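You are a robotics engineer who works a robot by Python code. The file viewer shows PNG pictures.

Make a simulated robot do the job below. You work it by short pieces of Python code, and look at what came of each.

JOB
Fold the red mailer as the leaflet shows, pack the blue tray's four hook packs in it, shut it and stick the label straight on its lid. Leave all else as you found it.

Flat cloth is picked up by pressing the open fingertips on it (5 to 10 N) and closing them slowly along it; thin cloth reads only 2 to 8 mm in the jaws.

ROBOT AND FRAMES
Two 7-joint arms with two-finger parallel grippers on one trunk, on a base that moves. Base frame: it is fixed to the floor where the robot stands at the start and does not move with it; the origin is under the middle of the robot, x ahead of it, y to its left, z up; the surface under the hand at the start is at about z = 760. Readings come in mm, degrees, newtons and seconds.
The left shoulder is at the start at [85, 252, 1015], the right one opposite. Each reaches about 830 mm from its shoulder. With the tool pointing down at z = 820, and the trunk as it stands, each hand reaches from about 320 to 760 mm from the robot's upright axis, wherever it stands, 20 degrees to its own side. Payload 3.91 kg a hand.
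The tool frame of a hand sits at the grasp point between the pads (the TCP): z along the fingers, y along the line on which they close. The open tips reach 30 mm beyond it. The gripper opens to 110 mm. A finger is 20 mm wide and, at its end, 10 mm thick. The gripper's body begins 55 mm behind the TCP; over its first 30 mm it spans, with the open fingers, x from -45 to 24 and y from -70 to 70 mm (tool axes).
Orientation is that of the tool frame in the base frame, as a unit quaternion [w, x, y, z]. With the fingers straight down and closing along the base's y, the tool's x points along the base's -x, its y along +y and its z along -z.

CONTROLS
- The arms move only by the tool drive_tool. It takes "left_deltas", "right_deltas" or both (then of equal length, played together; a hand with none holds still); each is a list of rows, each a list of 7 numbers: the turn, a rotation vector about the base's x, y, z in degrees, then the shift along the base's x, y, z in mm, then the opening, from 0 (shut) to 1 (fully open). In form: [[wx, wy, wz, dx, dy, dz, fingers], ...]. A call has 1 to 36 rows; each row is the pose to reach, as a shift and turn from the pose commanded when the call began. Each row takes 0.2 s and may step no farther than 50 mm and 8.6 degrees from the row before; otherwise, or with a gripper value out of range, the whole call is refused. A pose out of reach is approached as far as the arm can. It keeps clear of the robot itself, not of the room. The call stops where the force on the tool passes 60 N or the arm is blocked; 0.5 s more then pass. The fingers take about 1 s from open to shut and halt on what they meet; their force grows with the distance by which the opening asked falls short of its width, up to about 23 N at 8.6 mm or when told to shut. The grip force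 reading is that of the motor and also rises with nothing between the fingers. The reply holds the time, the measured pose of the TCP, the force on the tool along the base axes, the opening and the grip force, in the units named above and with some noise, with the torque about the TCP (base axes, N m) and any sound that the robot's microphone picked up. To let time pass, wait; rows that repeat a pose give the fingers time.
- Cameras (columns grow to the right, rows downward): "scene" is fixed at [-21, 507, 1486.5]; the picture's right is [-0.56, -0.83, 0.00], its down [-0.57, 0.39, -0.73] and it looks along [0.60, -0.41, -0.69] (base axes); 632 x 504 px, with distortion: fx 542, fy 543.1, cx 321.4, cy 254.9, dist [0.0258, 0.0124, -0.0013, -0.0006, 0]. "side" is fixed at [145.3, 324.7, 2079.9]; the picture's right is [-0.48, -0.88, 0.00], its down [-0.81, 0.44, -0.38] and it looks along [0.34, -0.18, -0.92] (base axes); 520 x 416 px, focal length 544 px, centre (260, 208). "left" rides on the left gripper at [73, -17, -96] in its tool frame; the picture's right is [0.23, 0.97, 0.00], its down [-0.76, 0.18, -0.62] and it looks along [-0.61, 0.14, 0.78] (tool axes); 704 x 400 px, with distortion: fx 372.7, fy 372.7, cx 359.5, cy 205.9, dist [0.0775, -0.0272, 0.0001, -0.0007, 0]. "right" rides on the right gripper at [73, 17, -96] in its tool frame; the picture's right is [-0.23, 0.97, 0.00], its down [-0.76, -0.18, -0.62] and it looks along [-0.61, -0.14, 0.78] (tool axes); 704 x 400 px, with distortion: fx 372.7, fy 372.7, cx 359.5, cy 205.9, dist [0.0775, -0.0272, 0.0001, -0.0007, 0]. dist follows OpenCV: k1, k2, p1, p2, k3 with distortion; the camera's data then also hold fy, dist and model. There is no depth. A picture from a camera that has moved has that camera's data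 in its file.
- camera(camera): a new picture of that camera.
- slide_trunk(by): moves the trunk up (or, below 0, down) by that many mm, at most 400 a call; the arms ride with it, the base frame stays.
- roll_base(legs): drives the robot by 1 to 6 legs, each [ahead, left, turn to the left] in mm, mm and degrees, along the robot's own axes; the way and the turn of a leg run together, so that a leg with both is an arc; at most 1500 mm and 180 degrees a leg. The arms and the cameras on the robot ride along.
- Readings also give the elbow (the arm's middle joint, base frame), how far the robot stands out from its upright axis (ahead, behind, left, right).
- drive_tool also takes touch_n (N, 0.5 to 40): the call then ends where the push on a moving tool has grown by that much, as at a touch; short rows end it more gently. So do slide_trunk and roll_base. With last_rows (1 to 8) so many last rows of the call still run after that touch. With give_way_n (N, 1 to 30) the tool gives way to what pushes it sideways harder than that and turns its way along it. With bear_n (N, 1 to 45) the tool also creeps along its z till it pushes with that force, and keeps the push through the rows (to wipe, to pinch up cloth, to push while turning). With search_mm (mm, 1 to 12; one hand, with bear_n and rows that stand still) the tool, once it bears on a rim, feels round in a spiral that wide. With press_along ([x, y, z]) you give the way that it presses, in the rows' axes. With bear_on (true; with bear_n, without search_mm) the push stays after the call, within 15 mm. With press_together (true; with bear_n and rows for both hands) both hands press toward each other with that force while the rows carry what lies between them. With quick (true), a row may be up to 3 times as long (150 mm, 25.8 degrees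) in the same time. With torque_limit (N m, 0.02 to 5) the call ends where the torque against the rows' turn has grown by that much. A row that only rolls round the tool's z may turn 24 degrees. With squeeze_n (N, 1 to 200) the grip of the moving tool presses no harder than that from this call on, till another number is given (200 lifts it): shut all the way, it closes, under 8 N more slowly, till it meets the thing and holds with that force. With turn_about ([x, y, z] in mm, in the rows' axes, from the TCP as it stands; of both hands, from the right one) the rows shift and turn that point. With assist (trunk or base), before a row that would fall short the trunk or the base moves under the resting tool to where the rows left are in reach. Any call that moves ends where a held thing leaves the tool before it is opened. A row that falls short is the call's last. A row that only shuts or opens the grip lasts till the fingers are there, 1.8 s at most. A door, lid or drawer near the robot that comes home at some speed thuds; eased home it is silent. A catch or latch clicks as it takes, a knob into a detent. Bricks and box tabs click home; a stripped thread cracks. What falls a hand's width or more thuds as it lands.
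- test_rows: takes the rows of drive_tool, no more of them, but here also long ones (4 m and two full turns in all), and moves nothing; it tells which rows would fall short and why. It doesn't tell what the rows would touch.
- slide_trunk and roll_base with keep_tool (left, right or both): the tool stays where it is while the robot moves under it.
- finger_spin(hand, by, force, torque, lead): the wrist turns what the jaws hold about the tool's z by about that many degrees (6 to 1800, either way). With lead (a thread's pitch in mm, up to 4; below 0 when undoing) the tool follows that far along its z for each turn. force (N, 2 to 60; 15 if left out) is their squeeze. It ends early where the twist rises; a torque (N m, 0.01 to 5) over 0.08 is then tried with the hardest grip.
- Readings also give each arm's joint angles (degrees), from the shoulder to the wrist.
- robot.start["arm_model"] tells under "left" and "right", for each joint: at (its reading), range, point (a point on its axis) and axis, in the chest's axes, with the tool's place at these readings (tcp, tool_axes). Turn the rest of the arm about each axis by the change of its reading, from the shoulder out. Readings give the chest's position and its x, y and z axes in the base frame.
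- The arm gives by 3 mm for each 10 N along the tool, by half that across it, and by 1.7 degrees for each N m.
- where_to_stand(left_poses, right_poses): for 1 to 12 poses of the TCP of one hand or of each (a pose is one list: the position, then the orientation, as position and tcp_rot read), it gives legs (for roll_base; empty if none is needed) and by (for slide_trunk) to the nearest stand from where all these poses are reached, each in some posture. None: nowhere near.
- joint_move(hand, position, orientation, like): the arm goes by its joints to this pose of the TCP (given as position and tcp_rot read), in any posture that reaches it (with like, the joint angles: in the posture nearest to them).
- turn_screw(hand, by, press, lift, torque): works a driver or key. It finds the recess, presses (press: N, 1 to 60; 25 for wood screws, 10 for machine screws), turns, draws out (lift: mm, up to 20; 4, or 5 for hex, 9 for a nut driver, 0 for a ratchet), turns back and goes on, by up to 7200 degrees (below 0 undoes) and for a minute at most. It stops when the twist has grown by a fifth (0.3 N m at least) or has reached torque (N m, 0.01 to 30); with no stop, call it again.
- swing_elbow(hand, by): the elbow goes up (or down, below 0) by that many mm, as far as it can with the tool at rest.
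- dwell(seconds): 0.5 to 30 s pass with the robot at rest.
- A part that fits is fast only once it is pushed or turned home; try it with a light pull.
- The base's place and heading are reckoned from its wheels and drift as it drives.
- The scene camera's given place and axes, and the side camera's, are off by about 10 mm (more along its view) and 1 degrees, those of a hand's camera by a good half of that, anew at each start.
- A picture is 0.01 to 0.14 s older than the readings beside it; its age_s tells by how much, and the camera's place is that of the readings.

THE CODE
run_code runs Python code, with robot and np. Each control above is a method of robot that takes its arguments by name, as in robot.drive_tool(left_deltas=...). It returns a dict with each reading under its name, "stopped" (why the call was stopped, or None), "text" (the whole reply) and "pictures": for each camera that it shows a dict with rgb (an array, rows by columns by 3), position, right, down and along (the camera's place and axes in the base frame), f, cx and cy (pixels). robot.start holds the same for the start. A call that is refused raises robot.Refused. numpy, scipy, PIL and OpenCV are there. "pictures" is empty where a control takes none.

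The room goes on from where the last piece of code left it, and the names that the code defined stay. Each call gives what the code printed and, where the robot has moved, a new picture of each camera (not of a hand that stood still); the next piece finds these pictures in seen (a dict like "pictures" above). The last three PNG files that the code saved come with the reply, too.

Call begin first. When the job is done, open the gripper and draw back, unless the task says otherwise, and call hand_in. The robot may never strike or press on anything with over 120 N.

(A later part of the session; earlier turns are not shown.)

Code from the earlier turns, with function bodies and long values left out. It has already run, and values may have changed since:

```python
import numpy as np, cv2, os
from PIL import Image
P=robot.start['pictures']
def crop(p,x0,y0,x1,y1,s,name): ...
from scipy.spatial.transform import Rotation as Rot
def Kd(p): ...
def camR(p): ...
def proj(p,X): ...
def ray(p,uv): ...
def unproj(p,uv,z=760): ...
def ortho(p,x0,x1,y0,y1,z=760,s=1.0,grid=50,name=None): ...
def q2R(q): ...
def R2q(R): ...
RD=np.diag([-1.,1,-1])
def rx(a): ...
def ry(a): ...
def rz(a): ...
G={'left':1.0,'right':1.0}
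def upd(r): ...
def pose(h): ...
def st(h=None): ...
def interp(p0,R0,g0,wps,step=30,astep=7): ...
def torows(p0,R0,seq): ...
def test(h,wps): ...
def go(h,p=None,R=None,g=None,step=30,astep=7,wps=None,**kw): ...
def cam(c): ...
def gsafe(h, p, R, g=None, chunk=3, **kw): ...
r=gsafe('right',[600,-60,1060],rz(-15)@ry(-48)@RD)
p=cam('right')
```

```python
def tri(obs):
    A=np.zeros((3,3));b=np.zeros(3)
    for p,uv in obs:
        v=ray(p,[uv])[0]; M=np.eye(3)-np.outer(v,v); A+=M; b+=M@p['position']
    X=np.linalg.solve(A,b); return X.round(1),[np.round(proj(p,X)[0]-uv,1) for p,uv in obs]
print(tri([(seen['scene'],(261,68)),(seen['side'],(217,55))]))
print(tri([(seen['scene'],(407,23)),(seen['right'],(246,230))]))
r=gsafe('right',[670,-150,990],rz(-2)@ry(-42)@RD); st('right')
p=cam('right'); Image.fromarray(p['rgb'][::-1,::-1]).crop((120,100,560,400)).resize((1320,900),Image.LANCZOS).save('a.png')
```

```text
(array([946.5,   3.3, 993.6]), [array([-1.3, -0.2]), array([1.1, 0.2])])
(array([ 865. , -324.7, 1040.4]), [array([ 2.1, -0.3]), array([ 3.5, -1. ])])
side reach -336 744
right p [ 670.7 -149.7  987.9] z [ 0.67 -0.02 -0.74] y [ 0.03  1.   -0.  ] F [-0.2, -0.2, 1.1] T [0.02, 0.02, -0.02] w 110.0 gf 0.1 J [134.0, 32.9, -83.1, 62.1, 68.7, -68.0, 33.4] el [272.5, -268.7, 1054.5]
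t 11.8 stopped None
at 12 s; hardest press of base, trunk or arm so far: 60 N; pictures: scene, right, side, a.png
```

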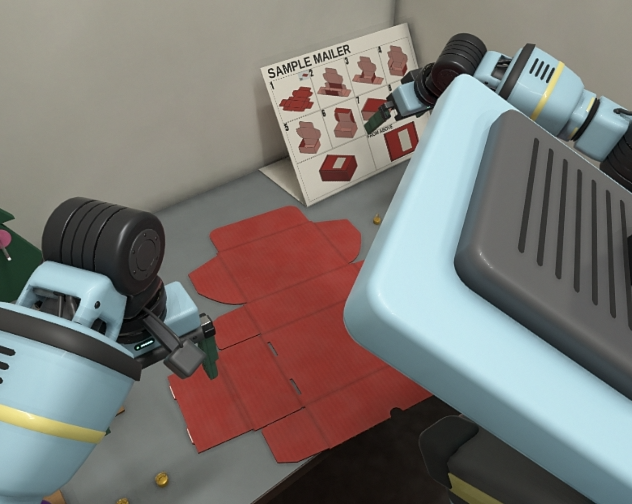

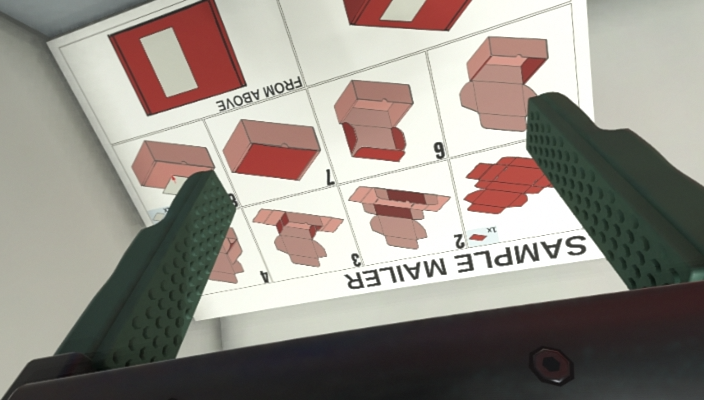

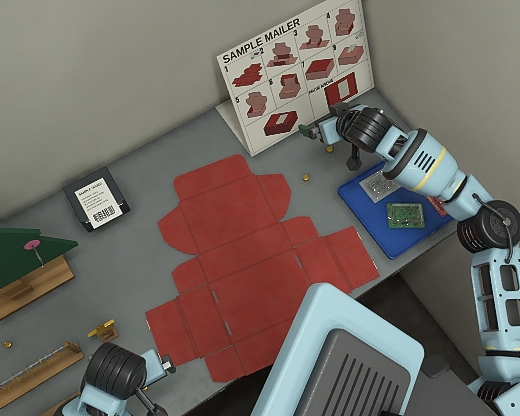

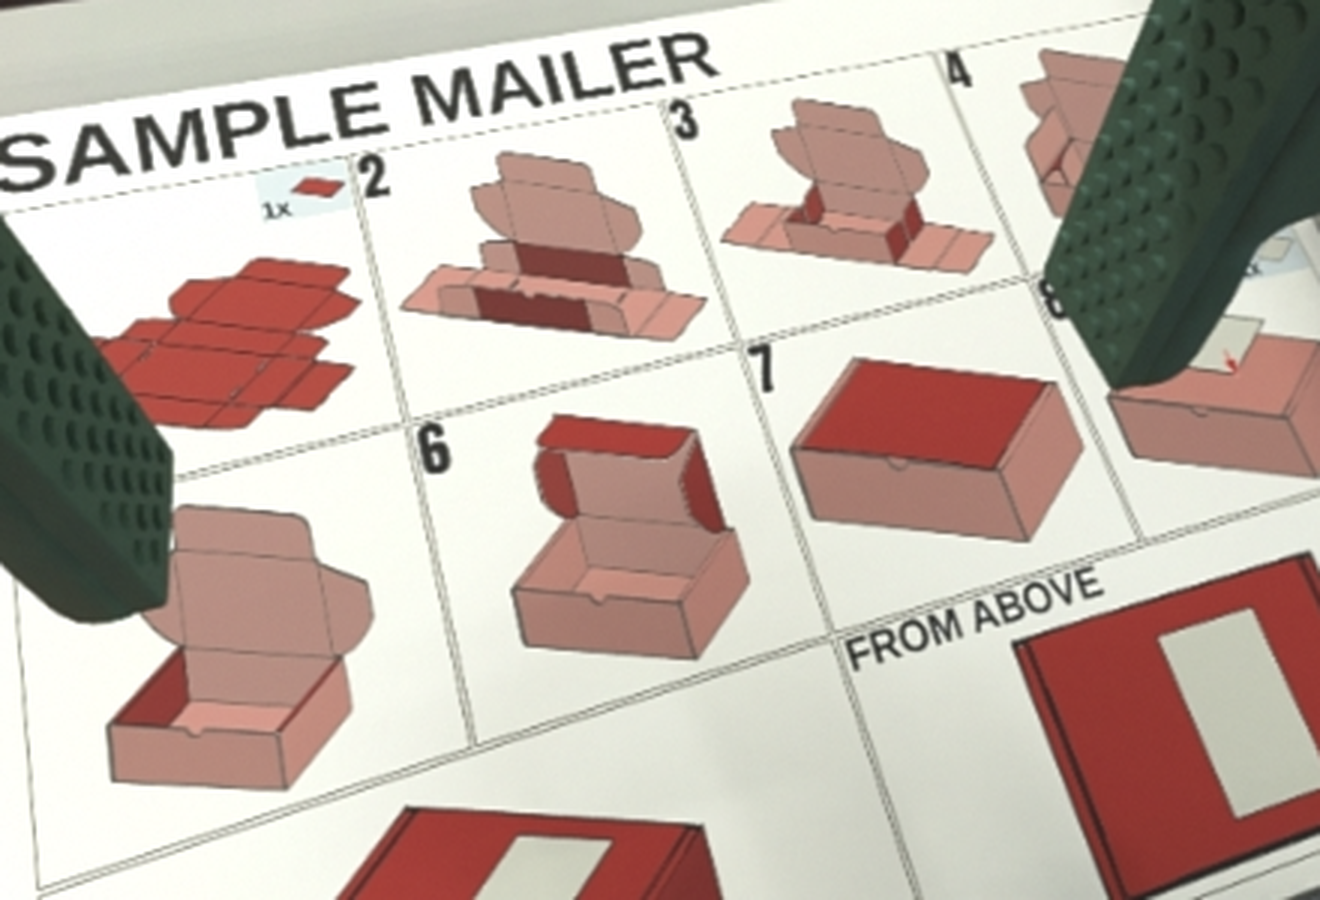

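```python
pl=p; leaf=p
K,d=Kd(p); und=cv2.undistort(p['rgb'],K,d)
# leaflet plane from triangulated corners
BL=np.array([787,3.6,760.]); BR=np.array([827,-439,760.]); TL=np.array([905,14,1000.])
BL=unproj(P['side'],[[252,156]])[0]; BR=unproj(P['side'],[[374,87]])[0]; print(BL,BR)
u=(BR-BL)/np.linalg.norm(BR-BL); v=np.array([946.5,3.3,993.6])-BL; v-=u*(v@u); v/=np.linalg.norm(v); print(u,v)
def planeview(p,O,u,v,a0,a1,b0,b1,s):
    W=int((a1-a0)*s);H=int((b1-b0)*s)
    A,B=np.meshgrid(a0+(np.arange(W)+.5)/s,b1-(np.arange(H)+.5)/s)
    X=O+A.reshape(-1,1)*u+B.reshape(-1,1)*v
    uv=proj(p,X).astype(np.float32)
    return cv2.remap(p['rgb'],uv[:,0].reshape(H,W),uv[:,1].reshape(H,W),cv2.INTER_CUBIC)
Image.fromarray(planeview(p,BL,u,v,-20,460,-20,320,2.8)).save('a.png')
r=gsafe('right',[480,-20,1020],RD); st('right')
```

```text
[772.66595276   6.36448023 760.        ] [ 801.38002522 -410.29792732  760.        ]
[ 0.06875141 -0.99763382  0.        ] [0.59420671 0.04094945 0.80326928]
side reach -296 744
right p [ 479.1  -19.6 1022. ] z [-0.   -0.01 -1.  ] y [-0.    1.   -0.01] F [-0.1, 0.8, 0.7] T [-0.01, 0.01, 0.01] w 110.0 gf 0.1 J [145.2, 25.2, -86.0, 73.2, 104.0, -107.2, 50.8] el [272.5, -224.9, 1115.9]
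t 14.8 stopped None
at 15 s; hardest press of base, trunk or arm so far: 60 N; pictures: scene, right, side, a.png
```

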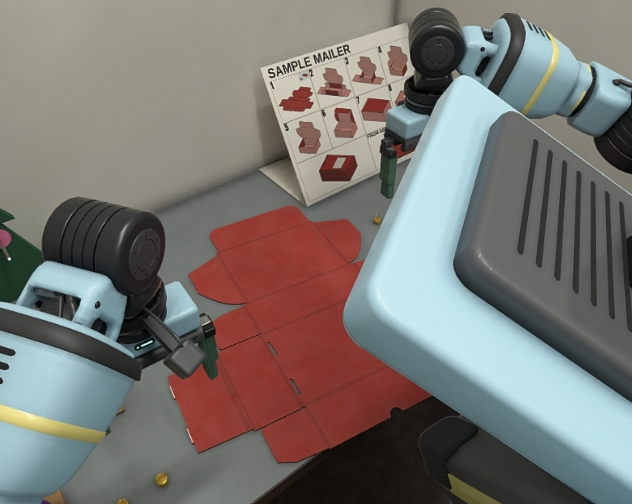

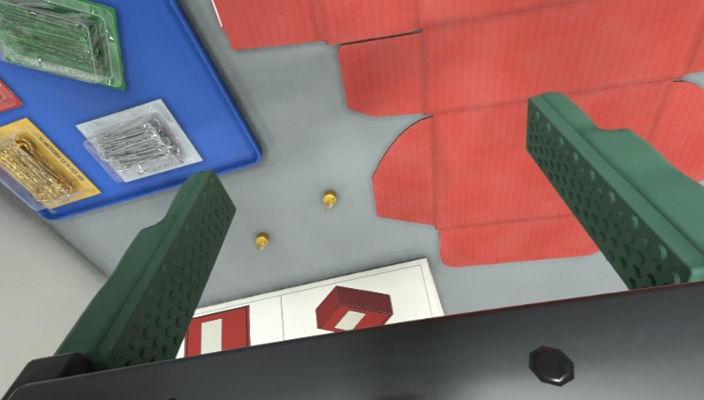

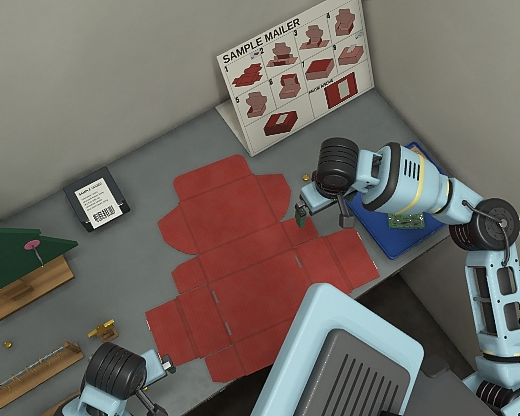

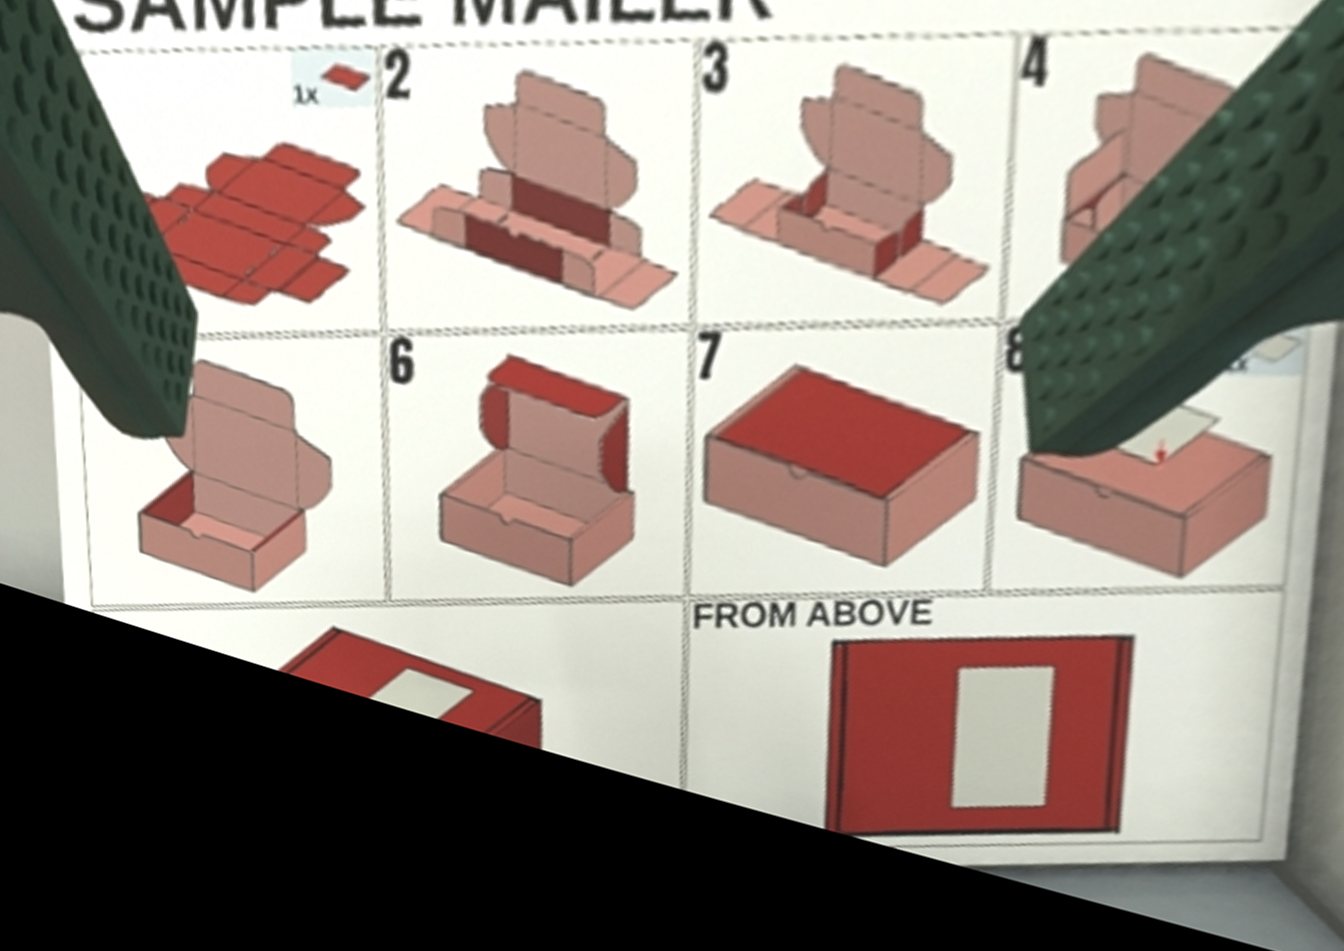

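```python
SH=[]
def shot(h,tag=''):
    r=robot.camera(camera=h); p=r['pictures'][h]
    d=dict(p); d['hand']=h; d['tcp']=pose(h); d['tag']=tag; SH.append(d); return d
def tile(ims,name,cols=2,s=1):
    ims=[i['rgb'] if isinstance(i,dict) else i for i in ims]
    h=max(i.shape[0] for i in ims);w=max(i.shape[1] for i in ims); rows=(len(ims)+cols-1)//cols
    out=np.zeros((h*rows,w*cols,3),np.uint8)
    for k,i in enumerate(ims): out[k//cols*h:k//cols*h+i.shape[0],k%cols*w:k%cols*w+i.shape[1]]=i
    im=Image.fromarray(out)
    if s!=1: im=im.resize((int(im.width*s),int(im.height*s)),Image.LANCZOS)
    im.save(name)
def settle(t=0.5): return upd(robot.dwell(seconds=t))
ims=[]
for pp,RR in [([330,140,930],RD),([330,30,900],rz(0)@ry(10)@RD),([430,20,900],rz(60)@RD),([500,150,920],ry(15)@RD)]:
    gsafe('right',pp,RR,chunk=6); settle(); st('right'); ims.append(shot('right'))
tile(ims,'a.png')
```

```text
side reach -218 744
right p [329.1 138.2 928.3] z [-0.  0. -1.] y [0. 1. 0.] F [0.0, -0.6, -1.2] T [0.0, 0.01, 0.0] w 110.0 gf 0.1 J [138.2, 14.6, -86.7, 103.0, 104.1, -93.4, 89.4] el [295.5, -167.8, 1093.3]
t 18.0 stopped None
side reach -324 746
right p [330.8  30.9 901.5] z [-0.17  0.   -0.99] y [0.01 1.   0.  ] F [-0.2, 1.1, 0.2] T [-0.01, 0.0, 0.03] w 110.0 gf 0.1 J [133.4, 31.8, -87.2, 109.3, 108.9, -96.2, 79.4] el [272.5, -262.9, 1060.8]
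t 19.7 stopped None
side reach -312 746
right p [430.4  21.  899.3] z [ 0. -0. -1.] y [-0.87  0.5  -0.  ] F [-0.4, -0.7, 0.0] T [0.04, 0.07, 0.02] w 110.0 gf 0.1 J [130.8, 28.8, -85.6, 94.5, 95.8, -97.2, 6.4] el [282.0, -249.2, 1050.9]
t 22.9 stopped None
side reach -174 745
right p [501.5 147.2 921.2] z [-0.25  0.   -0.97] y [-0.  1.  0.] F [-0.1, -0.7, -0.7] T [0.01, -0.01, -0.04] w 110.0 gf 0.0 J [133.2, -10.8, -87.8, 27.5, 103.0, -108.8, 41.0] el [296.5, -22.2, 1061.4]
t 26.1 stopped None
at 26 s; hardest press of base, trunk or arm so far: 60 N; pictures: scene, right, side, a.png
```

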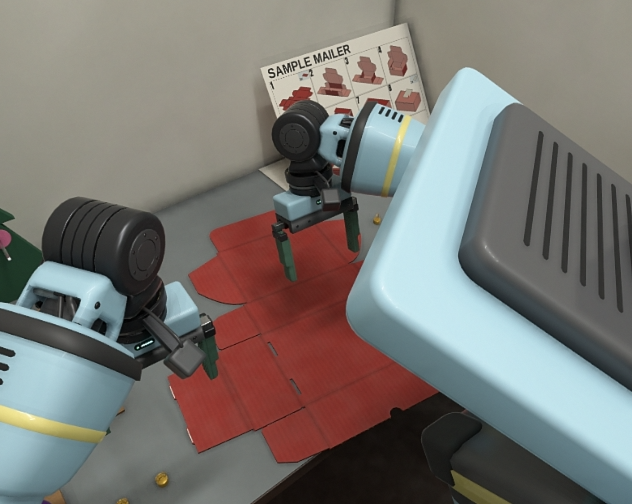

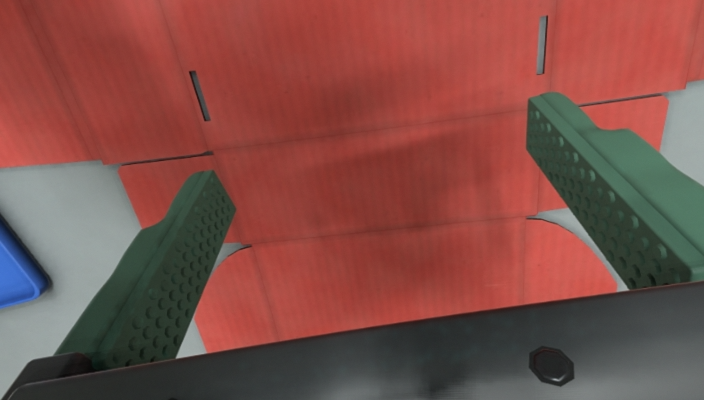

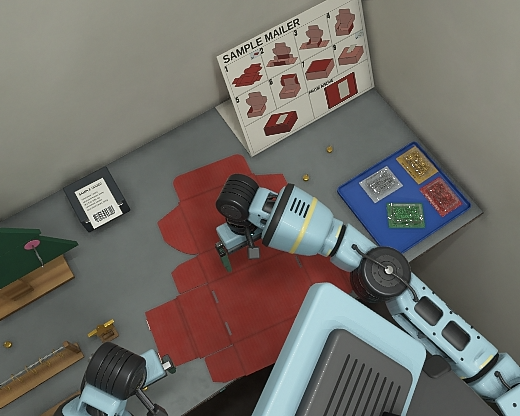

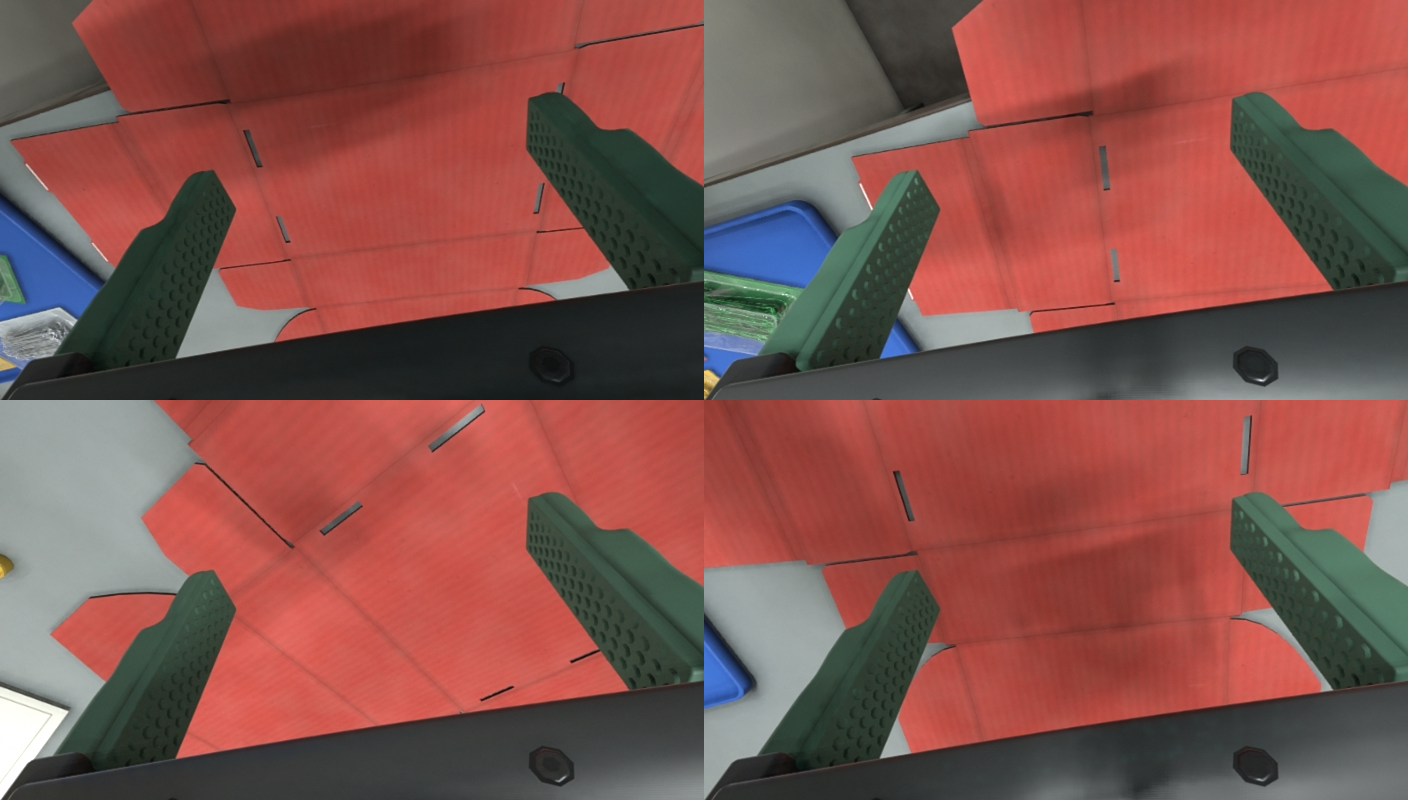

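```python
ims=[]
for pp,RR in [([390,130,900],rz(-50)@RD),([400,80,860],rz(20)@ry(-5)@RD)]:
    gsafe('right',pp,RR,chunk=6); settle(); st('right'); ims.append(shot('right'))
gsafe('right',[400,-90,960],RD,chunk=6); settle(); st('right'); ims.append(shot('right'))
for pp,RR in [([330,200,930],RD),([330,300,900],ry(10)@RD),([430,310,900],rz(-60)@RD),([390,200,900],rz(45)@RD),([400,250,860],rz(-20)@ry(-5)@RD)]:
    gsafe('left',pp,RR,chunk=6); settle(); st('left'); ims.append(shot('left'))
tile(ims[:4],'a.png'); tile(ims[4:],'b.png')
```

```text
side reach -220 744
right p [388.5 131.8 899.6] z [-0.  0. -1.] y [0.77 0.64 0.  ] F [-0.3, 0.6, 0.0] T [-0.03, 0.0, 0.0] w 110.0 gf 0.0 J [136.2, 14.1, -91.3, 93.0, 101.2, -90.8, 129.1] el [301.9, -166.5, 1080.8]
t 29.0 stopped None
side reach -276 746
right p [400.1  79.1 859.8] z [ 0.08  0.03 -1.  ] y [-0.34  0.94 -0.  ] F [0.2, 0.2, -0.6] T [-0.02, 0.01, 0.0] w 110.0 gf 0.1 J [131.4, 23.9, -92.6, 101.9, 91.7, -86.4, 58.1] el [291.9, -220.3, 1054.8]
t 32.5 stopped None
side reach -400 746
right p [402.7 -92.1 959. ] z [ 0.01  0.   -1.  ] y [0. 1. 0.] F [0.2, 0.3, -0.4] T [0.03, 0.02, 0.0] w 110.0 gf 0.0 J [138.4, 46.5, -86.2, 103.6, 102.6, -100.9, 58.8] el [218.3, -332.4, 1083.2]
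t 35.2 stopped None
side reach -400 566
left p [329.5 201.  932. ] z [ 0.  0. -1.] y [-0.  1.  0.] F [-0.2, 0.0, 0.4] T [0.02, 0.0, 0.02] w 109.9 gf 0.0 J [136.9, 24.8, -86.0, 110.3, 103.7, -94.7, 86.4] el [279.9, 504.4, 1088.5]
t 38.6 stopped None
side reach -399 650
left p [329.  298.8 898.6] z [-0.17  0.   -0.99] y [0. 1. 0.] F [-0.4, 0.0, -0.7] T [0.02, -0.02, 0.04] w 109.9 gf 0.0 J [130.2, 40.2, -87.1, 113.2, 106.3, -97.2, 73.9] el [244.4, 584.7, 1059.6]
t 40.3 stopped None
side reach -400 632
left p [432.3 312.2 900.3] z [-0.01  0.01 -1.  ] y [ 0.87  0.5  -0.  ] F [-0.3, 0.6, 0.8] T [-0.03, -0.01, -0.02] w 109.9 gf 0.0 J [128.0, 35.8, -84.4, 96.5, 94.1, -97.8, 0.9] el [258.3, 562.5, 1049.3]
t 43.3 stopped None
side reach -399 550
left p [389.3 199.5 897.5] z [ 0.01  0.01 -1.  ] y [-0.71  0.71  0.  ] F [0.1, -0.5, -0.6] T [0.01, 0.02, -0.01] w 109.9 gf 0.0 J [131.6, 22.1, -88.9, 98.8, 97.1, -93.1, 121.6] el [288.4, 488.2, 1069.2]
t 48.5 stopped None
side reach -399 605
left p [400.2 248.2 860.7] z [ 0.08 -0.03 -1.  ] y [ 0.34  0.94 -0.  ] F [-0.7, -0.6, 0.6] T [-0.02, 0.0, 0.02] w 109.9 gf 0.0 J [126.1, 31.8, -88.9, 105.9, 88.2, -88.6, 54.1] el [273.2, 541.4, 1040.5]
t 51.9 stopped None
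at 52 s; hardest press of base, trunk or arm so far: 60 N; pictures: scene, right, left, side, a.png, b.png
```

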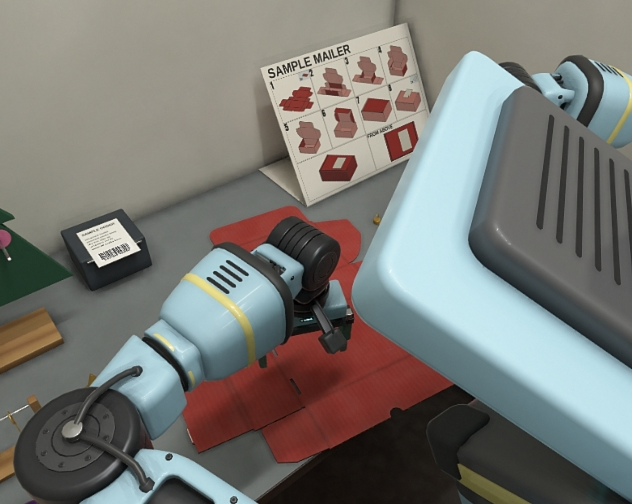

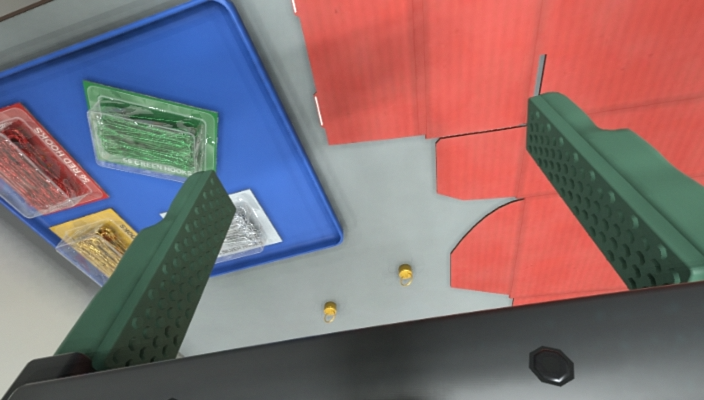

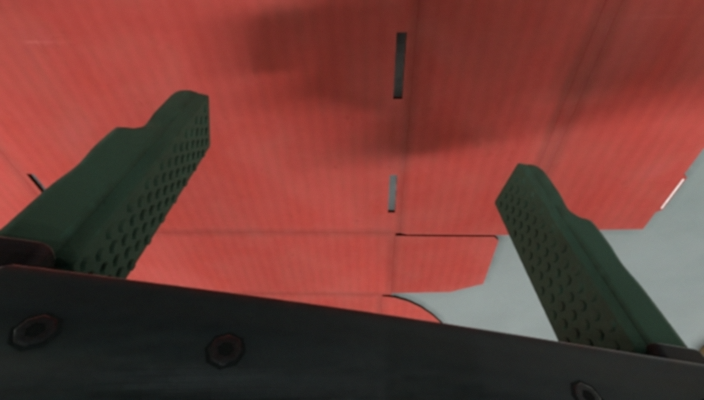

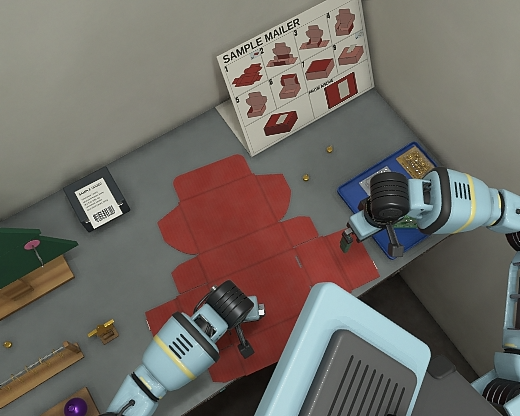

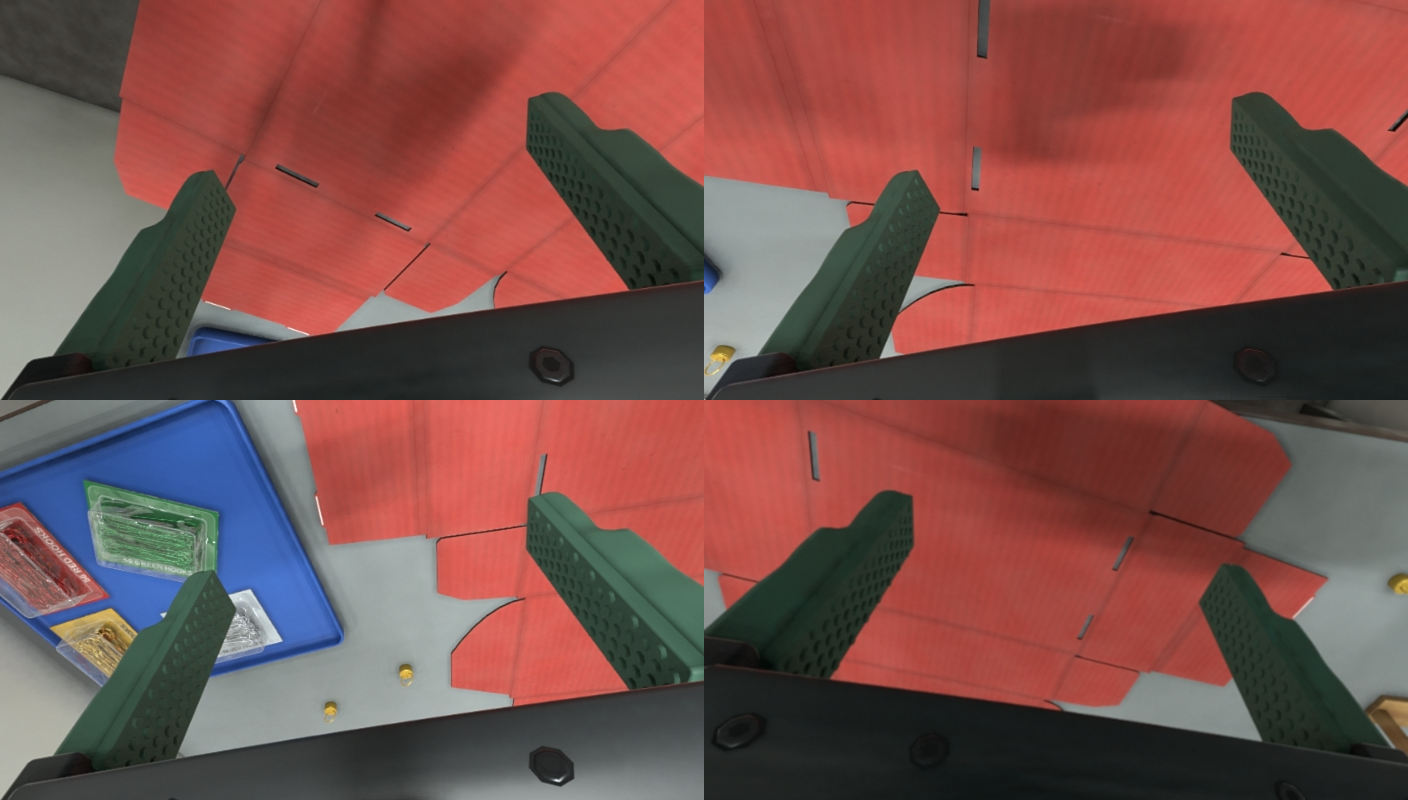

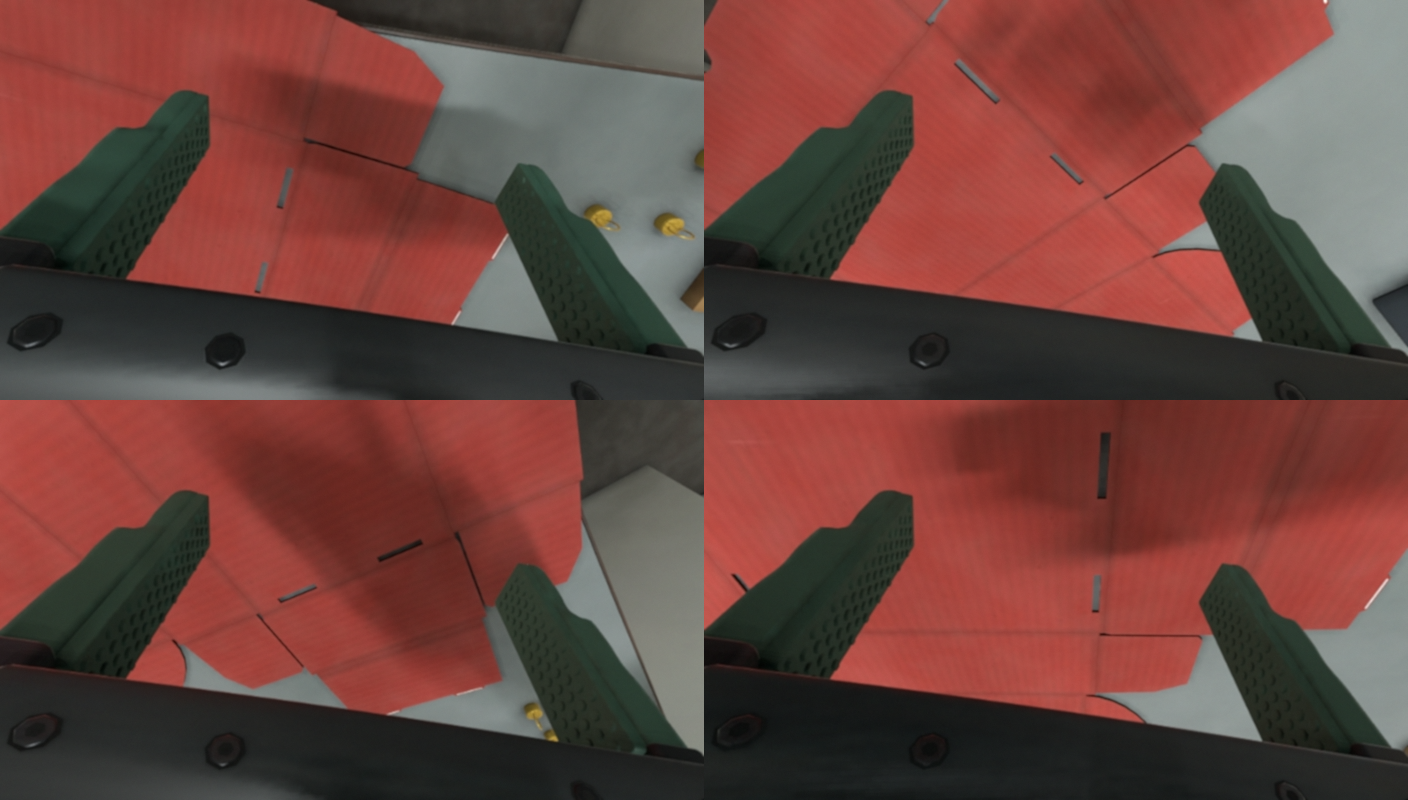

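```python
from scipy.optimize import least_squares
slots0={'LF':[390,277,761],'LB':[472,269,761],'RF':[370,56,761],'RB':[452,48,761]}
def redness(rgb):
    f=rgb.astype(float)+1; return (f[...,0]-f[...,1])/(f[...,0]+f[...,1])
obs=[]
for i,p in enumerate(SH):
    rd=redness(p['rgb']); m=(rd<0.2).astype(np.uint8)
    n,lab,stt,cen=cv2.connectedComponentsWithStats(m)
    for k,X in slots0.items():
        uv=proj(p,X)[0]
        best=None
        for j in range(1,n):
            x,y,w,h,a=stt[j]
            if 40<a<1200 and x>0 and y>0 and x+w<704 and y+h<400:
                dd=np.linalg.norm(cen[j]-uv)
                if dd<25 and (best is None or dd<best[0]): best=(dd,j)
        if best:
            yy,xx=np.nonzero(lab==best[1]); pts=unproj(p,np.c_[xx,yy],761)
            wgt=np.linalg.norm(pts-p['position'],axis=1)**3
            c=(pts*wgt[:,None]).sum(0)/wgt.sum(); L=np.ptp(pts[:,0])
            print(i,p['hand'],k,c.round(1),round(L,1))
            if L>26: obs.append((i,k,proj(p,c)[0]))
for p in SH:
    t,R=p['tcp']; print(p['hand'],(R.T@(p['position']-t)).round(1),(R.T@p['along']).round(3),(R.T@p['right']).round(3))
```

```text
0 right LB [488.1 261.8 761. ] 31.2
0 right RB [471.7  30.5 761. ] 30.9
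1 right RF [383.2  45.1 761. ] 32.4
1 right RB [469.6  38.3 761. ] 32.2
2 right RF [376.7  44.2 761. ] 33.9
2 right RB [464.4  37.4 761. ] 33.1
3 right LB [482.5 264.  761. ] 33.7
4 right RB [471.1  31.7 761. ] 31.8
7 left LF [398.7 265.9 761. ] 30.6
7 left LB [482.6 257.5 761. ] 29.6
8 left LF [399.2 264.8 761. ] 31.9
8 left LB [484.  256.5 761. ] 31.2
9 left LF [399.2 266.7 761. ] 32.8
9 left LB [483.8 258.5 761. ] 31.8
10 left LF [398.4 265.2 761. ] 29.6
10 left LB [483.3 256.9 761. ] 30.7
11 left LB [483.7 259.1 761. ] 31.1
right [ 72.   17.  -97.1] [-0.607 -0.143  0.782] [-0.227  0.974  0.002]
right [ 72.3  18.4 -96.2] [-0.606 -0.139  0.783] [-0.225  0.974 -0.001]
right [ 72.7  16.4 -97.3] [-0.605 -0.14   0.784] [-0.227  0.974 -0.001]
right [ 73.3  19.2 -96.6] [-0.604 -0.141  0.784] [-0.227  0.974  0.001]
right [ 74.4  18.  -96.8] [-0.607 -0.144  0.781] [-0.229  0.973  0.001]
right [ 73.2  18.5 -97.6] [-0.608 -0.141  0.782] [-0.227  0.974 -0.001]
right [ 74.9  17.9 -96.4] [-0.606 -0.139  0.783] [-0.225  0.974 -0.001]
left [ 72.3 -18.  -94.6] [-0.607  0.143  0.782] [ 0.226  0.974 -0.003]
left [ 73.5 -16.4 -94.9] [-0.609  0.138  0.781] [0.226 0.974 0.003]
left [ 71.4 -18.2 -94.2] [-0.606  0.142  0.783] [ 0.226  0.974 -0.002]
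left [ 72.2 -18.4 -95.9] [-0.605  0.144  0.783] [ 0.229  0.973 -0.002]
left [ 73.3 -16.5 -94.5] [-0.605  0.142  0.783] [ 0.228  0.974 -0.001]
at 52 s; hardest press of base, trunk or arm so far: 60 N; pictures: none, as the robot has not moved
```

```python
slots0={'LF':[399,266,761],'LB':[483,258,761],'RF':[381,44,761],'RB':[467,36,761]}
def findslots(p,slots0,maxd=35,minL=27):
    out={}
    rd=redness(p['rgb']); m=(rd<0.22).astype(np.uint8)
    n,lab,stt,cen=cv2.connectedComponentsWithStats(m)
    for k,X in slots0.items():
        uv=proj(p,X)[0]; best=None
        for j in range(1,n):
            x,y,w,h,a=stt[j]
            if 40<a<1200 and x>0 and y>0 and x+w<704 and y+h<400:
                dd=np.linalg.norm(cen[j]-uv)
                if dd<maxd and (best is None or dd<best[0]): best=(dd,j)
        if best:
            yy,xx=np.nonzero(lab==best[1]); pts=unproj(p,np.c_[xx,yy],761.5)
            wgt=np.linalg.norm(pts-p['position'],axis=1)**3
            c=(pts*wgt[:,None]).sum(0)/wgt.sum(); L=np.linalg.norm(np.ptp(pts[:,:2],axis=0))
            if minL<L<38: out[k]=proj(p,c)[0]
    return out
obs=[(i,k,uv) for i,p in enumerate(SH) for k,uv in findslots(p,slots0).items()]
CAL={'left':np.zeros(6),'right':np.zeros(6)}
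def cal(p,c=None,h=None):
    h=h or p.get('hand'); c=CAL[h] if c is None else c
    Rm=camR(p); q=dict(p); q['position']=p['position']+Rm.T@c[:3]
    R2=Rot.from_rotvec(np.radians(c[3:])).as_matrix()@Rm
    q['right'],q['down'],q['along']=R2; return q
keys=list(slots0)
def res(x):
    cs={'left':x[:6],'right':x[6:12]}; X=x[12:20].reshape(4,2); z=x[20]; out=[]
    for i,k,uv in obs:
        q=cal(SH[i],cs[SH[i]['hand']]); out+=list((unproj(q,[uv],z)[0,:2]-X[keys.index(k)])/1.0)
    out+=list(x[:3]/5)+list(x[3:6]/0.6)+list(x[6:9]/5)+list(x[9:12]/0.6)+[(z-761.5)/3]
    return np.array(out)
s=least_squares(res,np.r_[np.zeros(12),np.array([slots0[k][:2] for k in keys]).ravel(),761.5])
print(s.x.round(2))
for (i,k,uv),e in zip(obs,s.fun.reshape(-1)[:2*len(obs)].reshape(-1,2)): print(i,SH[i]['hand'],k,e.round(1))
```

```text
[-2.4600e+00  1.1900e+00  2.6200e+00  2.8000e-01 -3.3000e-01  3.7000e-01
 -5.9700e+00 -3.8000e-01  6.8500e+00 -2.8000e-01 -7.0000e-01 -6.8000e-01
  4.0037e+02  2.6481e+02  4.8356e+02  2.5735e+02  3.8039e+02  4.1710e+01
  4.6429e+02  3.4660e+01  7.6461e+02]
0 right LB [ 0.2 -1.2]
0 right RF [ 0.9 -1.5]
0 right RB [ 0.2 -1.3]
1 right RF [-0.1  0.5]
1 right RB [-1.2  0.6]
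2 right RF [-0.1  0.2]
2 right RB [0.1 0.2]
3 right LB [-0.5  1.1]
3 right RB [0.2 0.7]
4 right RF [0.4 0.6]
4 right RB [0.9 0.3]
5 right RB [-0.3 -0.5]
7 left LF [-0.2 -0.4]
7 left LB [-0.6 -0.5]
7 left RF [-1.   0.3]
8 left LF [0.2 0.3]
8 left LB [0.8 0.2]
9 left LF [-0.  -0.3]
9 left LB [ 0.  -0.3]
10 left LF [0.2 0.3]
10 left LB [0.2 0.4]
11 left LF [-0.1  0.1]
11 left LB [-0.1  0.3]
at 52 s; hardest press of base, trunk or arm so far: 60 N; pictures: none, as the robot has not moved
```

```python
def touch(h,d,n=3,stepmm=2,**kw):
    p0,R0=pose(h); d=np.array(d,float); k=min(36,int(np.ceil(np.linalg.norm(d)/stepmm)))
    rows=[[0,0,0,*(d*(i+1)/k),G[h]] for i in range(k)]
    r=upd(robot.drive_tool(**{h+'_deltas':rows},touch_n=n,**kw)); return r
go('left',[440,220,812],RD,0); settle(1); st('left')
r=touch('left',[0,0,-30],3,1); print(r['text'])
r=settle(1); st('left')
```

```text
left p [439.2 221.8 811.7] z [-0.01 -0.   -1.  ] y [ 0.  1. -0.] F [0.7, -0.4, 0.2] T [0.0, 0.02, 0.0] w 0.0 gf 16.8 J [121.1, 22.6, -90.6, 89.4, 87.6, -88.2, 66.3] el [290.6, 491.5, 1013.0]
t 54.0 stopped None
time: 59.0
left_position: [439.0, 220.7, 793.0]
left_tcp_rot: [-0.003, 0.002, 1.0, -0.001]
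left_force: [0.3, -0.2, 1.0]
left_wrist_torque: [0.0, 0.02, 0.0]
left_width: 0.0
left_finger_force: 17.6
left_joint angles: [120.4, 22.3, -92.4, 88.8, 86.9, -86.1, 66.2]
left_elbow: [290.7, 491.7, 1005.3]
right_position: [401.0, -91.2, 960.1]
right_tcp_rot: [0.003, 0.001, 1.0, 0.001]
right_force: [-0.2, 0.0, -0.7]
right_wrist_torque: [-0.03, 0.03, 0.01]
right_width: 110.0
right_finger_force: 0.0
right_joint angles: [137.8, 46.5, -86.8, 103.7, 102.2, -100.1, 58.8]
right_elbow: [223.1, -332.3, 1087.5]
left joints allow a turn about the tool's z of: [230.0, -100.0]
trunk travel left (down, up): [-289.0, 226.0]
robot x, y, heading: [-113.9, 141.5, 0.1]
stands out: [598.0, 317.0, 415.0, 541.0]
chest position: [-41.2, 137.9, 1038.8]
chest axes: [[0.8271, 0.0028, -0.5621], [-0.0034, 1.0, 0.0], [0.5621, 0.0019, 0.8271]]
hardest press of base, trunk or arm so far: 60 N
stops so far: 1
stopped in row 23 (left hand): the force on the tool changed by as much as was asked; the commanded pose now lies on the row's line, as far along as the tool got
left p [439.8 220.7 792.3] z [-0.01 -0.   -1.  ] y [ 0.  1. -0.] F [-1.4, -0.5, -0.1] T [-0.03, 0.0, 0.0] w 0.0 gf 16.7 J [120.4, 22.1, -92.4, 88.6, 86.9, -86.1, 66.1] el [291.2, 487.2, 1005.3]
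t 60.0 stopped None
at 60 s; hardest press of base, trunk or arm so far: 60 N; pictures: scene, left, side
```

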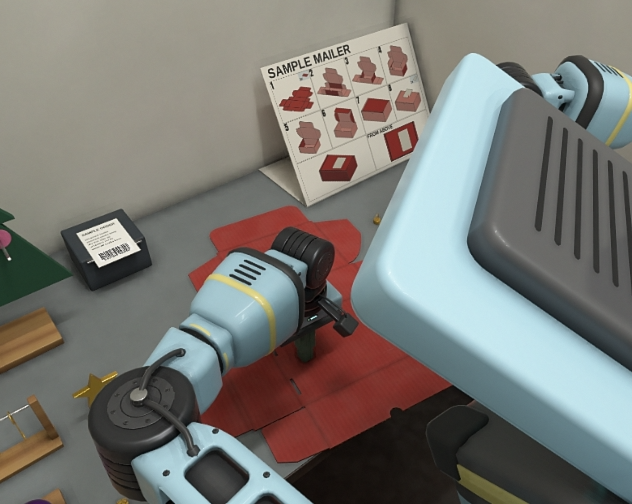

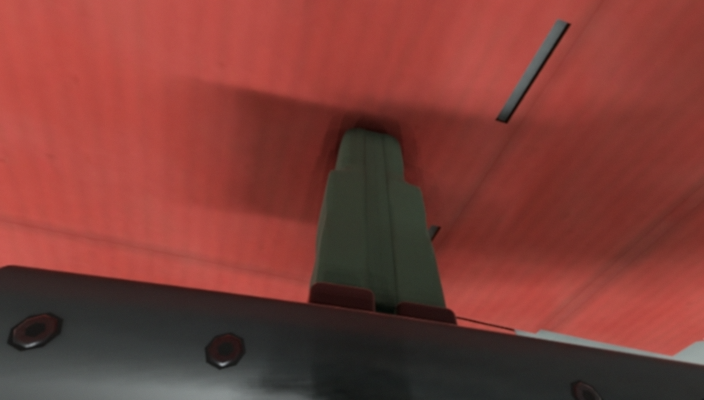

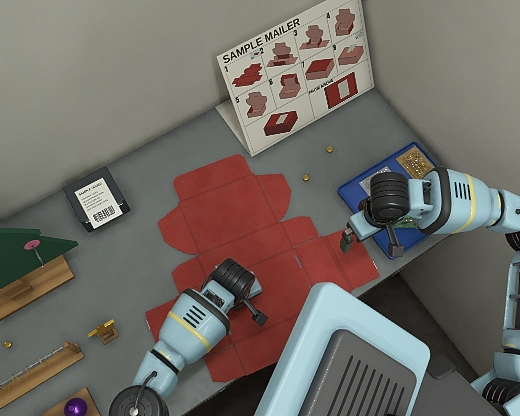

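```python
C={}
def avg(n=4,hs=('left','right')):
    acc={h:[] for h in hs}
    for i in range(n):
        r=settle(0.5)
        for h in hs: acc[h].append((np.array(r[h+'_position']),r[h+'_tcp_rot'],np.array(r[h+'_force']),np.array(r[h+'_wrist_torque'])))
    out={}
    for h in hs:
        a=acc[h]; Rm=Rot.from_matrix([q2R(x[1]) for x in a]).mean().as_matrix()
        out[h]=(np.mean([x[0] for x in a],0),Rm,np.mean([x[2] for x in a],0),np.mean([x[3] for x in a],0))
    return out
def sync(*hs,n=4):
    hs=hs or ('left','right'); o=avg(n,hs)
    for h in hs: C[h]=(o[h][0],o[h][1])
def play(seqs,chunk=36,quiet=False,**kw):
    # seqs: {hand:[(p,R,g),...]} absolute rows
    n=max(len(s) for s in seqs.values()); seqs={h:list(s)+[s[-1]]*(n-len(s)) for h,s in seqs.items()}
    for i in range(0,n,chunk):
        args={h+'_deltas':torows(*C[h],s[i:i+chunk]) for h,s in seqs.items()}
        r=upd(robot.drive_tool(**args,**kw))
        for h,s in seqs.items():
            e=s[i:i+chunk][-1]; C[h]=(np.array(e[0]),e[1]); G[h]=e[2]
        extra=[l for l in r['text'].split('\n') if any(w in l for w in('short','sound','heard','click','leant','thud','touch','left the','reach'))]
        if extra and not quiet: print('  >>',' | '.join(extra))
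        if r['stopped']:
            print('STOP',r['stopped'])
            for h in seqs: C[h]=pose(h)
            break
        ry_=r['robot x, y, heading'][1]-r['stands out'][3]
        if ry_<WALLY: print('HALT near right wall',ry_); r['stopped']='wall'; break
    return r
WALLY=-430
def mv(h,p=None,R=None,g=None,step=30,astep=7,wps=None,hold=0,**kw):
    seq=interp(*C[h],G[h],wps or [(p,R,g)],step,astep); seq+=[seq[-1]]*hold
    return play({h:seq},**kw)
def rel(h,d,**kw): return mv(h,C[h][0]+np.array(d,float),**kw)
rel('left',[0,0,4]); sync(); print(C['left'][0])
def probe(h,d,N,fmax=6):
    for i in range(N):
        r=rel(h,d,hold=3); print(C[h][0].round(1),r[h+'_position'],r[h+'_force'])
        if np.linalg.norm(r[h+'_force'])>fmax: break
mv('left',[440,220,795],RD); probe('left',[0,0,-1],10)
rel('left',[0,0,25]); mv('left',[575,400,815],RD); mv('left',[575,400,794],RD,step=8); sync('left'); mv('left',[575,400,793],RD);probe('left',[0,0,-1],10)
rel('left',[0,0,60])
```

```text
Traceback (most recent call last):
  File "code14", line 38, in <module>
    rel('left',[0,0,4]); sync(); print(C['left'][0])
    ~~~^^^^^^^^^^^^^^^^
  File "code14", line 37, in rel
    def rel(h,d,**kw): return mv(h,C[h][0]+np.array(d,float),**kw)
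                                   ~^^^
KeyError: 'left'
at 60 s; hardest press of base, trunk or arm so far: 60 N; pictures: none, as the robot has not moved
```

```python
sync(); rel('left',[0,0,5]); sync(); print(C['left'][0])
def probe(h,d,N,fmax=6):
    for i in range(N):
        r=rel(h,d,hold=3); print(C[h][0].round(1),r[h+'_position'],r[h+'_force'])
        if np.linalg.norm(r[h+'_force'])>fmax: break
mv('left',[440,220,795],RD); probe('left',[0,0,-1],10)
rel('left',[0,0,25]); mv('left',[575,400,815],RD); mv('left',[575,400,796],RD,step=8); sync('left'); mv('left',[575,400,794],RD);probe('left',[0,0,-1],10)
r=rel('left',[0,0,60])
```

```text
[441.3   219.9   797.325]
[440. 220. 794.] [439.2, 219.9, 795.2] [0.5, -0.5, 0.1]
[440. 220. 793.] [439.0, 220.1, 792.5] [0.2, -0.7, 0.1]
[440. 220. 792.] [439.7, 219.5, 792.1] [0.1, -0.7, 0.4]
[440. 220. 791.] [439.7, 219.5, 792.1] [-0.1, 0.0, 1.0]
[440. 220. 790.] [439.4, 219.6, 792.1] [1.8, 0.1, 4.2]
[440. 220. 789.] [439.4, 219.6, 792.1] [0.9, -0.9, 3.2]
[440. 220. 788.] [439.4, 219.7, 792.0] [1.7, -0.1, 8.7]
[575. 400. 793.] [576.4, 399.9, 793.2] [-0.9, 1.2, -0.3]
[575. 400. 792.] [577.2, 399.5, 792.3] [-0.2, 0.8, -0.3]
[575. 400. 791.] [578.9, 400.9, 792.1] [-0.4, 0.7, 0.3]
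[575. 400. 790.] [576.5, 400.9, 789.9] [-0.5, 0.2, -0.2]
[575. 400. 789.] [576.5, 400.9, 789.7] [0.9, -0.1, 1.7]
[575. 400. 788.] [576.5, 400.9, 789.7] [0.4, 0.8, 3.8]
[575. 400. 787.] [576.5, 400.8, 789.7] [-3.4, 0.9, 6.6]
at 85 s; hardest press of base, trunk or arm so far: 60 N; pictures: scene, left, side
```

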